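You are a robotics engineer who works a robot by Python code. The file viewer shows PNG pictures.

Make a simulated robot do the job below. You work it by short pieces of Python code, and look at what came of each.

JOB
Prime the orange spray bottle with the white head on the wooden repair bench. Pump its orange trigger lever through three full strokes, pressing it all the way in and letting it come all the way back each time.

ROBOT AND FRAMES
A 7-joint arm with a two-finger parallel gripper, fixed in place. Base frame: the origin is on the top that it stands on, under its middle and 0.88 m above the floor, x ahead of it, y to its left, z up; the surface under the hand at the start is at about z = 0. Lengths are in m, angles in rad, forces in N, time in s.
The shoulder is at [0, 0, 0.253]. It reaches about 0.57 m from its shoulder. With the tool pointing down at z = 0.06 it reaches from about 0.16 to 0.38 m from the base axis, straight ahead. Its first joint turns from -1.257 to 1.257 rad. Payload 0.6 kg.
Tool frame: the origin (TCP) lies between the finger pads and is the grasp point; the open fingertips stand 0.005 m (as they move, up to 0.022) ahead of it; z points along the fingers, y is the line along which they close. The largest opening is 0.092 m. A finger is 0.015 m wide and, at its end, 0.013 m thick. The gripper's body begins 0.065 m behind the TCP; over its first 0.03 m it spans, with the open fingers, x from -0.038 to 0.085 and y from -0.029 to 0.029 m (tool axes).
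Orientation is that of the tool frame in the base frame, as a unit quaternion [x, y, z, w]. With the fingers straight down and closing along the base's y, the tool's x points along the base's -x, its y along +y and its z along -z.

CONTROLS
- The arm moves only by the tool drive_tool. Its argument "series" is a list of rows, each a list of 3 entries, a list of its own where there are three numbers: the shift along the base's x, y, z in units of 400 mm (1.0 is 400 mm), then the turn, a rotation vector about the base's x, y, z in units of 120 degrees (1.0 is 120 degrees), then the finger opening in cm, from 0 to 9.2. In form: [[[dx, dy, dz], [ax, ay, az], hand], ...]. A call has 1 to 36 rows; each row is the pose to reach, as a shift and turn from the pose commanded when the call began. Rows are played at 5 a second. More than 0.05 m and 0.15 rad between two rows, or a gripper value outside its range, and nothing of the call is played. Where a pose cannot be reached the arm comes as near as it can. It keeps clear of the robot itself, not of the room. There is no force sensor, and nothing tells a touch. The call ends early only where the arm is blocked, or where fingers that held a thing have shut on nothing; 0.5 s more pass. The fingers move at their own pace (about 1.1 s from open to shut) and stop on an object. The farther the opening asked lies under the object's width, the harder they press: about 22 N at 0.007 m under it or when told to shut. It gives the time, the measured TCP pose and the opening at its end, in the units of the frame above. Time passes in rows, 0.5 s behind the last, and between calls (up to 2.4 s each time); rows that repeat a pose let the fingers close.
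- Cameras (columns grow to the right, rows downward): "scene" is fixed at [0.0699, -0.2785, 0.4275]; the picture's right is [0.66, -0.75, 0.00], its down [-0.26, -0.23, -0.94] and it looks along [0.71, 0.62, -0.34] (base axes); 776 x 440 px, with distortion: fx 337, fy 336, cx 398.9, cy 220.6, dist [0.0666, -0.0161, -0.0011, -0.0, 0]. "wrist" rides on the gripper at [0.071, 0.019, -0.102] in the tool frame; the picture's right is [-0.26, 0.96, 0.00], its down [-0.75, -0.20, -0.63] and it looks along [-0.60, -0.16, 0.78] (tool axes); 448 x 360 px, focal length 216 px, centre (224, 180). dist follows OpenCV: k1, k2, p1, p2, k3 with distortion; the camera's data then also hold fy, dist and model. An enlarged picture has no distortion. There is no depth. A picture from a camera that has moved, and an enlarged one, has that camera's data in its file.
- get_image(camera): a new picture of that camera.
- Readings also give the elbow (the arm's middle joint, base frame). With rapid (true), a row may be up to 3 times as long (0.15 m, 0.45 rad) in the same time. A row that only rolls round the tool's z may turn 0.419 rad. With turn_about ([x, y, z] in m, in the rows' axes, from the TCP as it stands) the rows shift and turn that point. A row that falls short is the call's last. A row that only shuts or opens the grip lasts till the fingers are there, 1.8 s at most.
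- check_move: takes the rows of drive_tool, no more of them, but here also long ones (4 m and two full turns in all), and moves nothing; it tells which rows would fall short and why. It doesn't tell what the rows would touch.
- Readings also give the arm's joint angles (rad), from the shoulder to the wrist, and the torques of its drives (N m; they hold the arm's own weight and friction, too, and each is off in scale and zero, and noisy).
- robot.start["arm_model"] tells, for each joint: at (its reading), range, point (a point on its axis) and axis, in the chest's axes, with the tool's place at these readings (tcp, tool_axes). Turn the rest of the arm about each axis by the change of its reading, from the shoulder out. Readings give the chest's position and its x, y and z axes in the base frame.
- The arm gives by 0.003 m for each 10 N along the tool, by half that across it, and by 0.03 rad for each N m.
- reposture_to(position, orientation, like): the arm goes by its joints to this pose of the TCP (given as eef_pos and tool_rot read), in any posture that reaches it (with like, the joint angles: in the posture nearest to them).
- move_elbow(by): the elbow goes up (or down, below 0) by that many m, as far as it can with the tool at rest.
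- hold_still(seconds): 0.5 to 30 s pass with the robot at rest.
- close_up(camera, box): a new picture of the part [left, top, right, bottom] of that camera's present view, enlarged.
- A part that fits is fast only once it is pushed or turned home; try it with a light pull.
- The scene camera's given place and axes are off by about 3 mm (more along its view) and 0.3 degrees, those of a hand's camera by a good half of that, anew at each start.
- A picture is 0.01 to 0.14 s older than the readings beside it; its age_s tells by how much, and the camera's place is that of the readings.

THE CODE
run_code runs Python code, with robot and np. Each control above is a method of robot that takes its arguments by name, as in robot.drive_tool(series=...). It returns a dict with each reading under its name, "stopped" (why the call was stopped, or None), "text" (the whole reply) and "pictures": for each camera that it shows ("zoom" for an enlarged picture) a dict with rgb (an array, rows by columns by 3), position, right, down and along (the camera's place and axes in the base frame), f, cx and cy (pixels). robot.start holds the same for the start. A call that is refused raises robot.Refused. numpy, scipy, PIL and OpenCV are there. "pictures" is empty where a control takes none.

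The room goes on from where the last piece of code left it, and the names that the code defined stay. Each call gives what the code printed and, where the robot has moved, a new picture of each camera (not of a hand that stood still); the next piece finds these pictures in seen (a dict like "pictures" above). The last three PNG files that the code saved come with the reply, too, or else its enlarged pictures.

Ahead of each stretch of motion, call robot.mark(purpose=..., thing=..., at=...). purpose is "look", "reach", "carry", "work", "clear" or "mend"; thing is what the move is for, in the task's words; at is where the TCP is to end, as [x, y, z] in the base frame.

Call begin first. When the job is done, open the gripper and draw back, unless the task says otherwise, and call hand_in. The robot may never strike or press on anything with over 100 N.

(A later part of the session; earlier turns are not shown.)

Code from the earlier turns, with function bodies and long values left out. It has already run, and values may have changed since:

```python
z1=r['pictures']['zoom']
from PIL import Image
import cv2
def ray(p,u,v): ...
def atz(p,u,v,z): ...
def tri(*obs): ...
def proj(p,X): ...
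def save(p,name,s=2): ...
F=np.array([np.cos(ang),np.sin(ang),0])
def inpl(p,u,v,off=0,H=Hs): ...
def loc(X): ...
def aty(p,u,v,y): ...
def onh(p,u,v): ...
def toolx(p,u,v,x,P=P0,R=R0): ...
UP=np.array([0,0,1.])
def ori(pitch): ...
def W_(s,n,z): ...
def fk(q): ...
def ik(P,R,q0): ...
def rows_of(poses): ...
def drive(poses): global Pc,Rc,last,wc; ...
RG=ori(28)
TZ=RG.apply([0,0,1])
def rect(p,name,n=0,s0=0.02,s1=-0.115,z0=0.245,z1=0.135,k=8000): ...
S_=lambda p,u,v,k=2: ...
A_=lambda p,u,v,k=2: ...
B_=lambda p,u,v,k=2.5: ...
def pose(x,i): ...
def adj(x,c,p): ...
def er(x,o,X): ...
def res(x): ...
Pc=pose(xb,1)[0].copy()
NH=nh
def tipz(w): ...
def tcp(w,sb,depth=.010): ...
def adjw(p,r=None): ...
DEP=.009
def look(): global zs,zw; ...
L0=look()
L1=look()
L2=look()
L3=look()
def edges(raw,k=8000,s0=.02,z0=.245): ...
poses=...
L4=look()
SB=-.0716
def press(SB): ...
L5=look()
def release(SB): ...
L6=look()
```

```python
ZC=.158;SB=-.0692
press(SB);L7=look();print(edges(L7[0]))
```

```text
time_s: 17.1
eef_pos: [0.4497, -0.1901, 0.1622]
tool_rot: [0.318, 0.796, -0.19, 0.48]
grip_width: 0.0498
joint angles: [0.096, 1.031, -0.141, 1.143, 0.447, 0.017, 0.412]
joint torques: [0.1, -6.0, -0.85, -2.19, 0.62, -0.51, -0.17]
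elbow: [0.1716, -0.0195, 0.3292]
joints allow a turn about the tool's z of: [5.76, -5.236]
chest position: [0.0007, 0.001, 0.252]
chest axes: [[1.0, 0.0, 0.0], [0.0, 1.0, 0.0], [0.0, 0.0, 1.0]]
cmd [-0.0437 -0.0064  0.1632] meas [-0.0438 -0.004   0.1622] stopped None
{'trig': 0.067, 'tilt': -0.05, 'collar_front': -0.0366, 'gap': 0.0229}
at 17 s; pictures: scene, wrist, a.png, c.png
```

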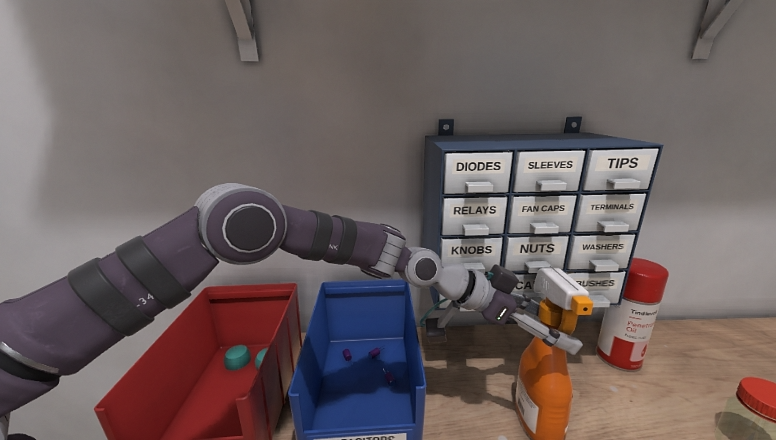

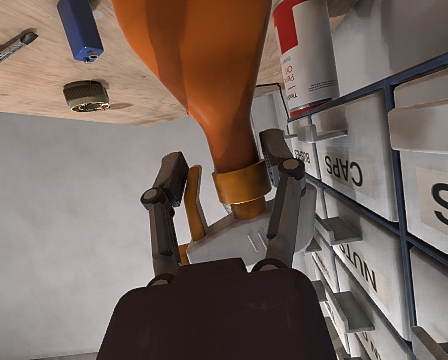

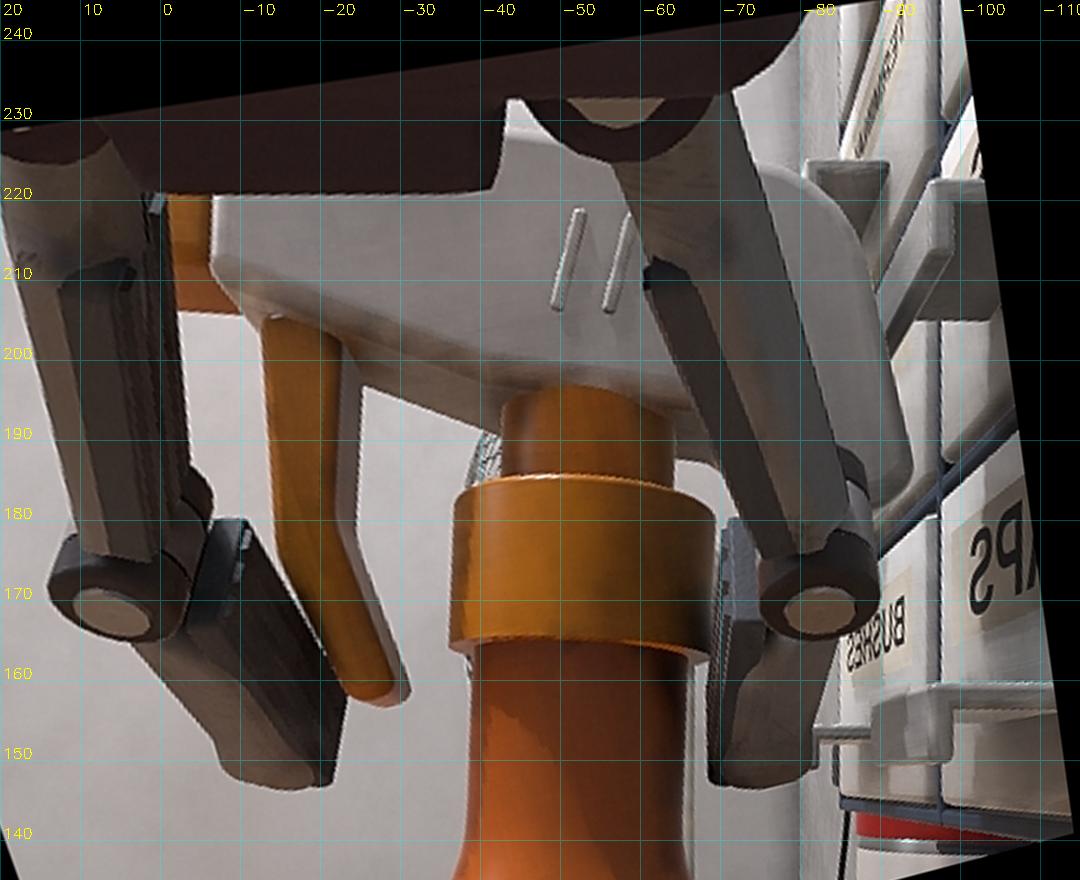

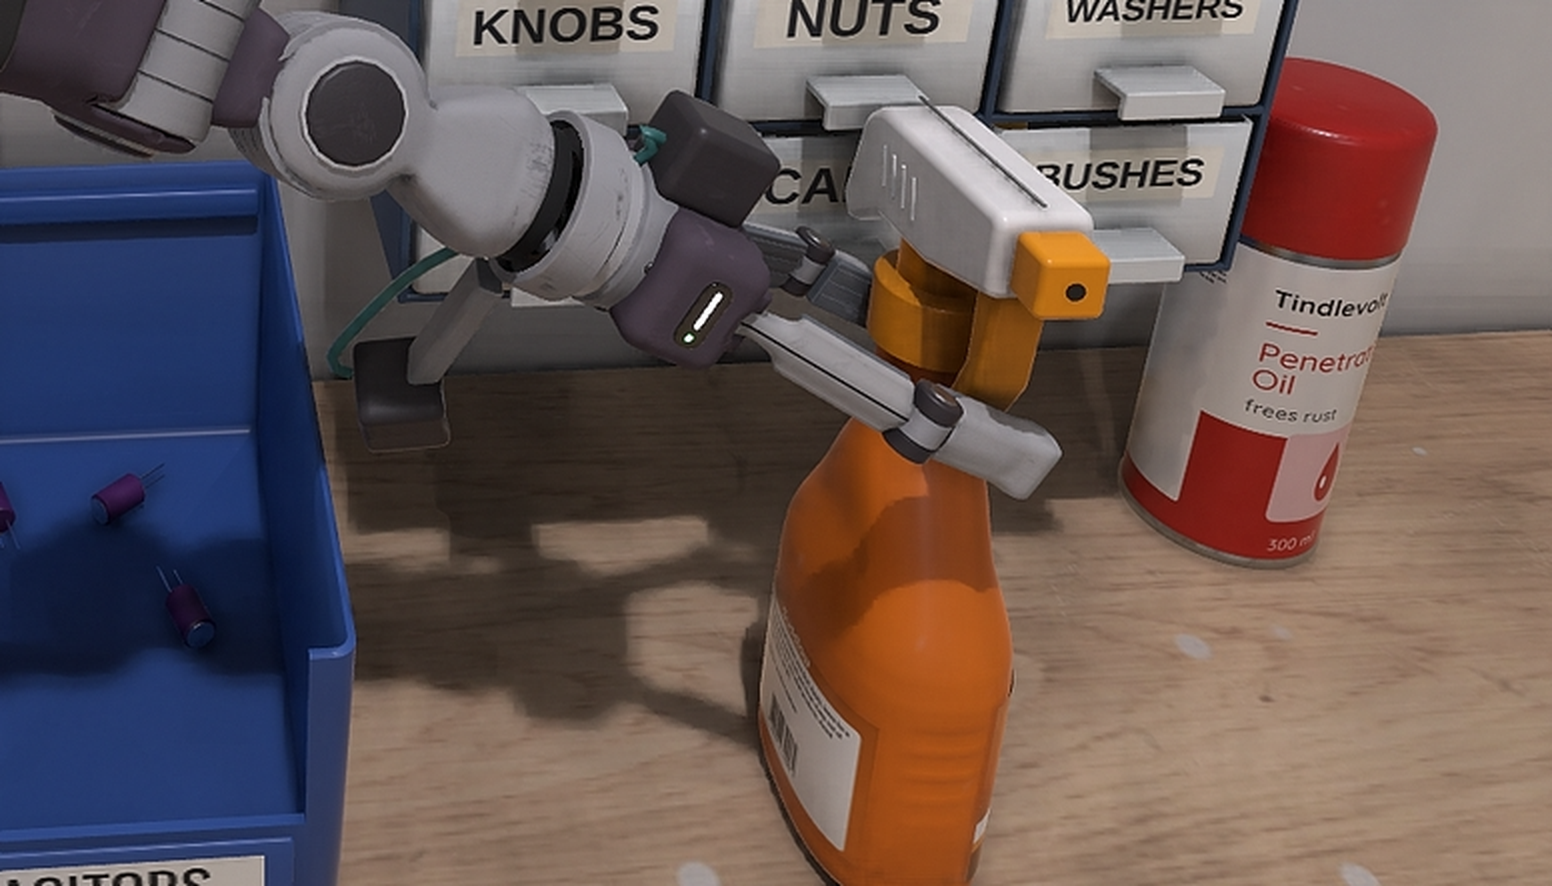

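```python
release(SB);L8=look();print(edges(L8[0]))
```

```text
time_s: 18.8
eef_pos: [0.4438, -0.2019, 0.1592]
tool_rot: [0.318, 0.796, -0.192, 0.478]
grip_width: 0.0708
joint angles: [0.131, 1.021, -0.148, 1.176, 0.412, -0.01, 0.401]
joint torques: [0.81, -6.26, -0.96, -2.32, 0.43, -0.57, -0.02]
elbow: [0.1722, -0.026, 0.3316]
joints allow a turn about the tool's z of: [5.585, -5.236]
chest position: [0.0007, 0.001, 0.252]
chest axes: [[1.0, 0.0, 0.0], [0.0, 1.0, 0.0], [0.0, 0.0, 1.0]]
cmd [-0.0319 -0.0021  0.1609] meas [-0.0311 -0.0001  0.1592] stopped None
{'trig': -0.253, 'tilt': -0.012, 'collar_front': -0.0356, 'gap': 0.0296}
at 19 s; pictures: scene, wrist, a.png, c.png
```

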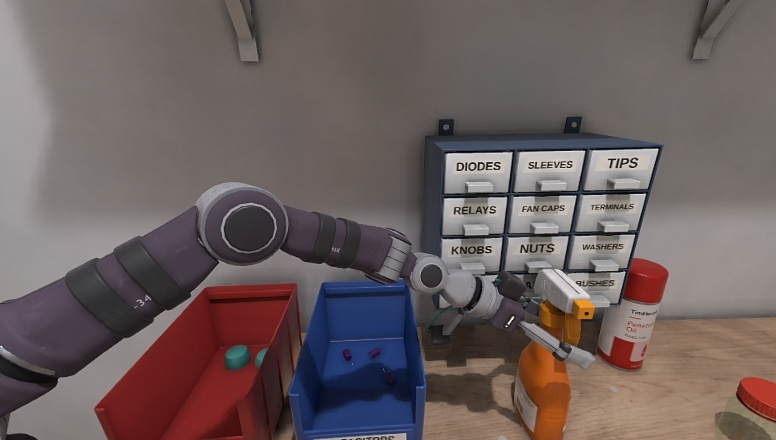

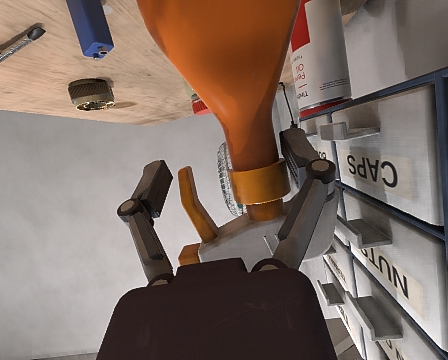

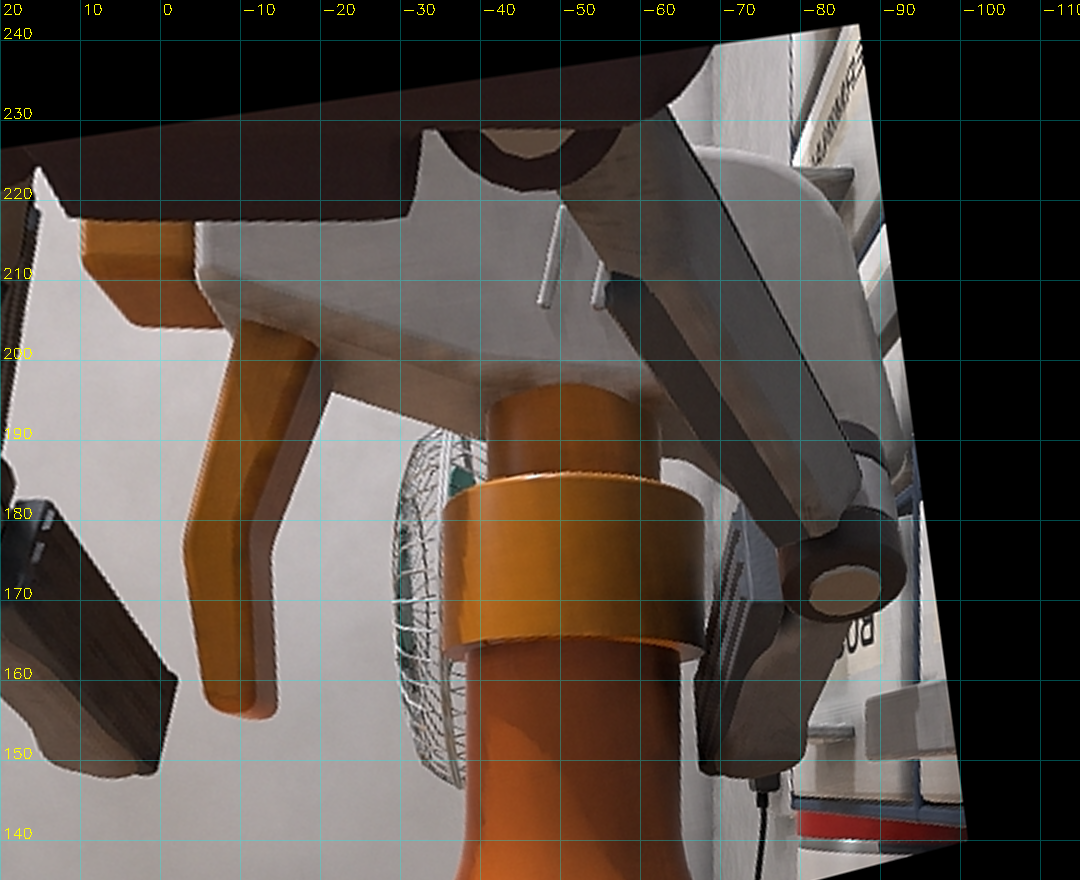

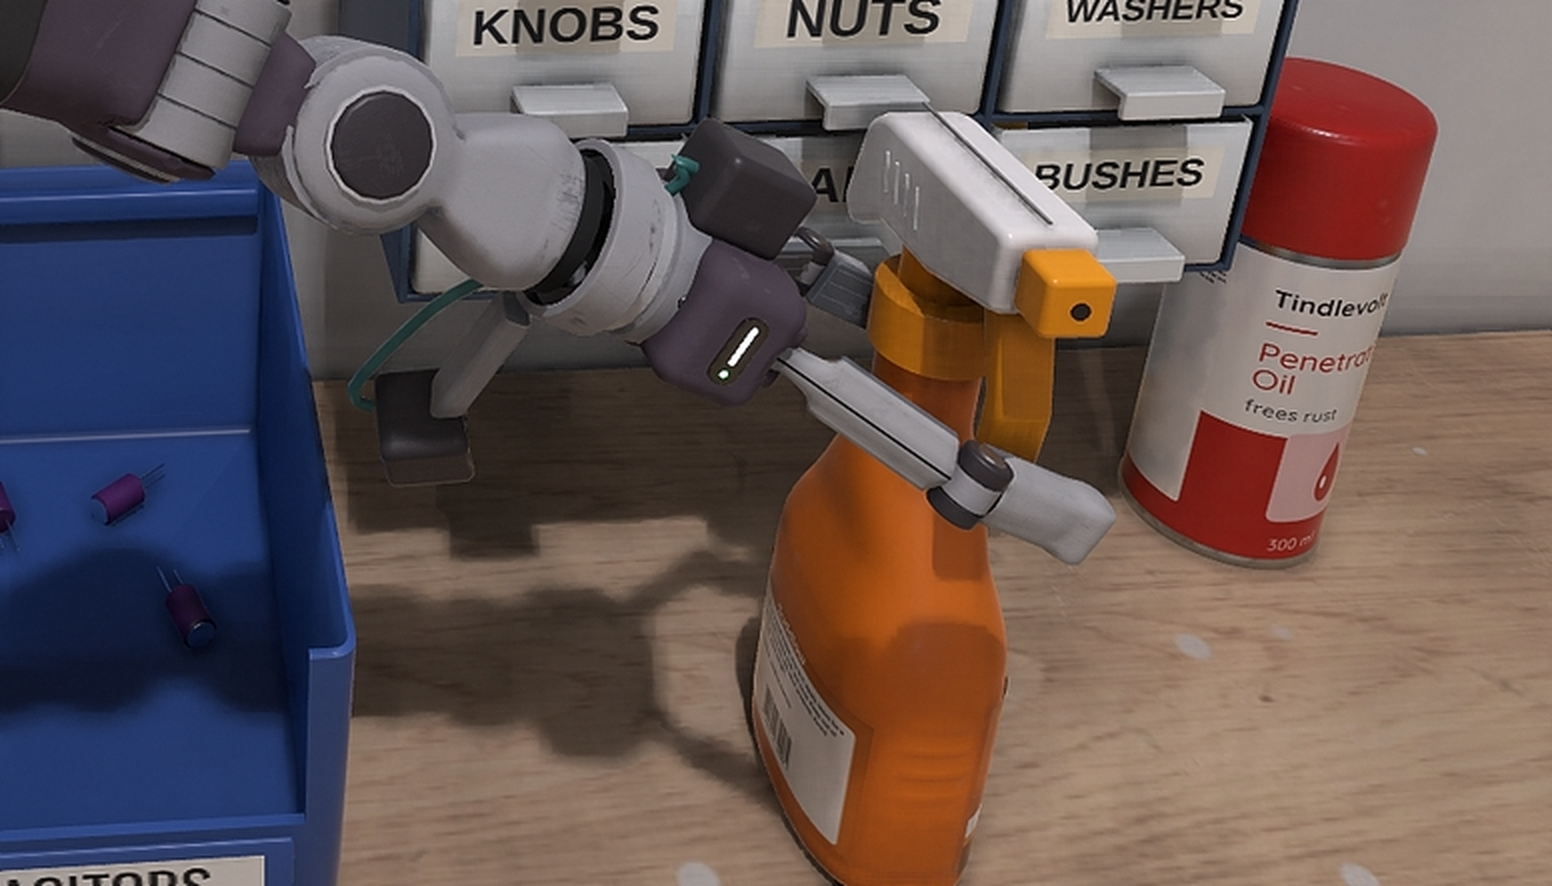

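```python
poses=[]
for d,up,out,w in[(0,.001,0,.077),(.003,.002,0,.077),(.012,.003,0,.077),(.028,.003,.001,.077),(.050,.004,.006,.077),(.075,.005,.013,.082),(.098,.006,.018,.087),(.114,.006,.021,.092),(.12,.006,.022,.092)]:
    poses.append((Pc-TZ*d+UP*up+F*out,RG,w))
ck=robot.check_move(series=rows_of(poses))['text'];print(ck);assert 'every row' in ck
robot.mark(purpose='clear',thing='orange spray bottle',at=[float(a) for a in poses[-1][0]])
drive(poses)
ze=robot.close_up(camera='scene',box=[480,240,640,440])['pictures']['zoom']
Image.fromarray(np.vstack([z1['rgb'],ze['rgb']])).save('c.png')
zw=robot.close_up(camera='wrist',box=[200,50,340,170])['pictures']['zoom'];print(edges(rect(adjw(zw),'a.png',n=NH)))
```

```text
every row is in reach
time_s: 21.5
eef_pos: [0.3515, -0.1438, 0.2218]
tool_rot: [0.317, 0.796, -0.19, 0.479]
grip_width: 0.0918
joint angles: [-0.051, 0.382, -0.091, 1.988, 0.609, -0.136, 0.518]
joint torques: [-0.36, -3.85, -0.13, -2.69, 0.54, -0.48, 0.0]
elbow: [0.0946, 0.0054, 0.4215]
joints allow a turn about the tool's z of: [2.443, -3.491]
chest position: [0.0007, 0.001, 0.252]
chest axes: [[1.0, 0.0, 0.0], [0.0, 1.0, 0.0], [0.0, 0.0, 1.0]]
cmd [-0.0099 -0.108   0.2232] meas [-0.0097 -0.1071  0.2218] stopped None
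{'trig': -0.249, 'tilt': -0.016, 'collar_front': -0.0348, 'gap': 0.0267}
at 22 s; pictures: scene, wrist, c.png, a.png
```

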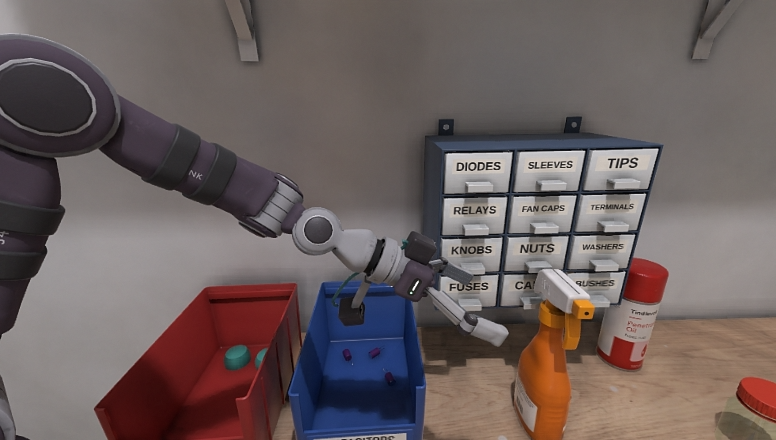

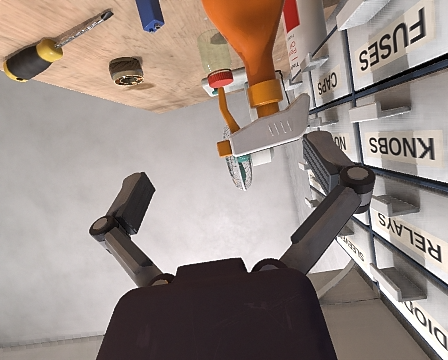

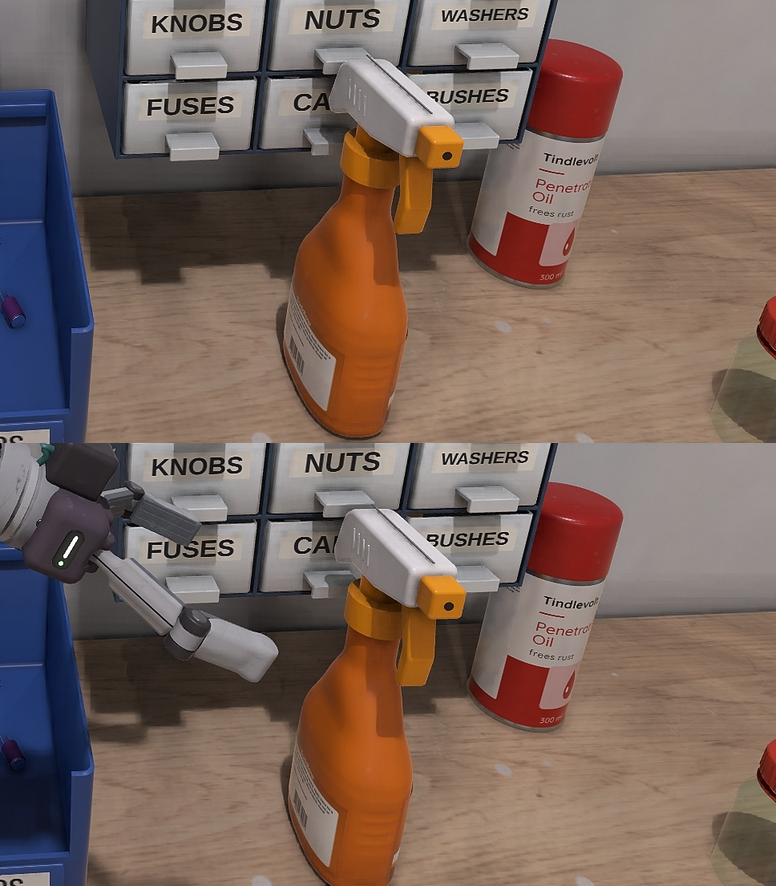

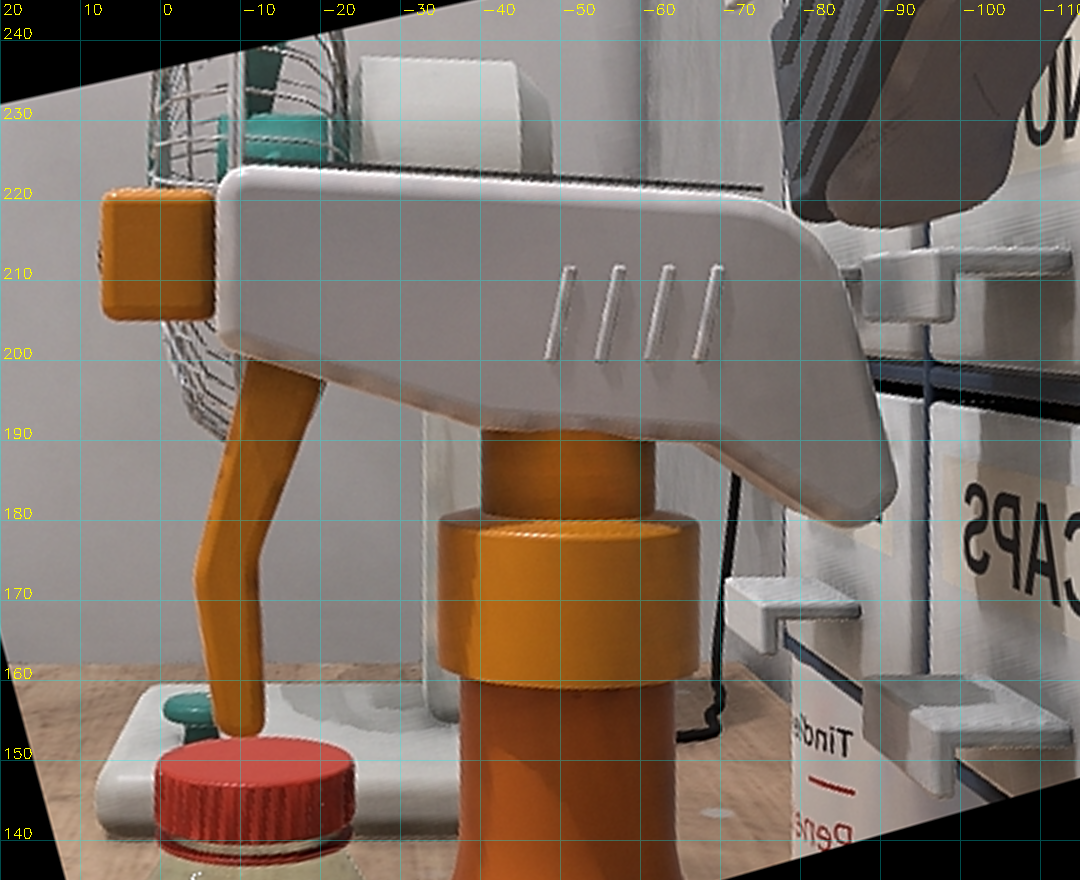

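Request:
hand_in()

```text
Handed in.
```

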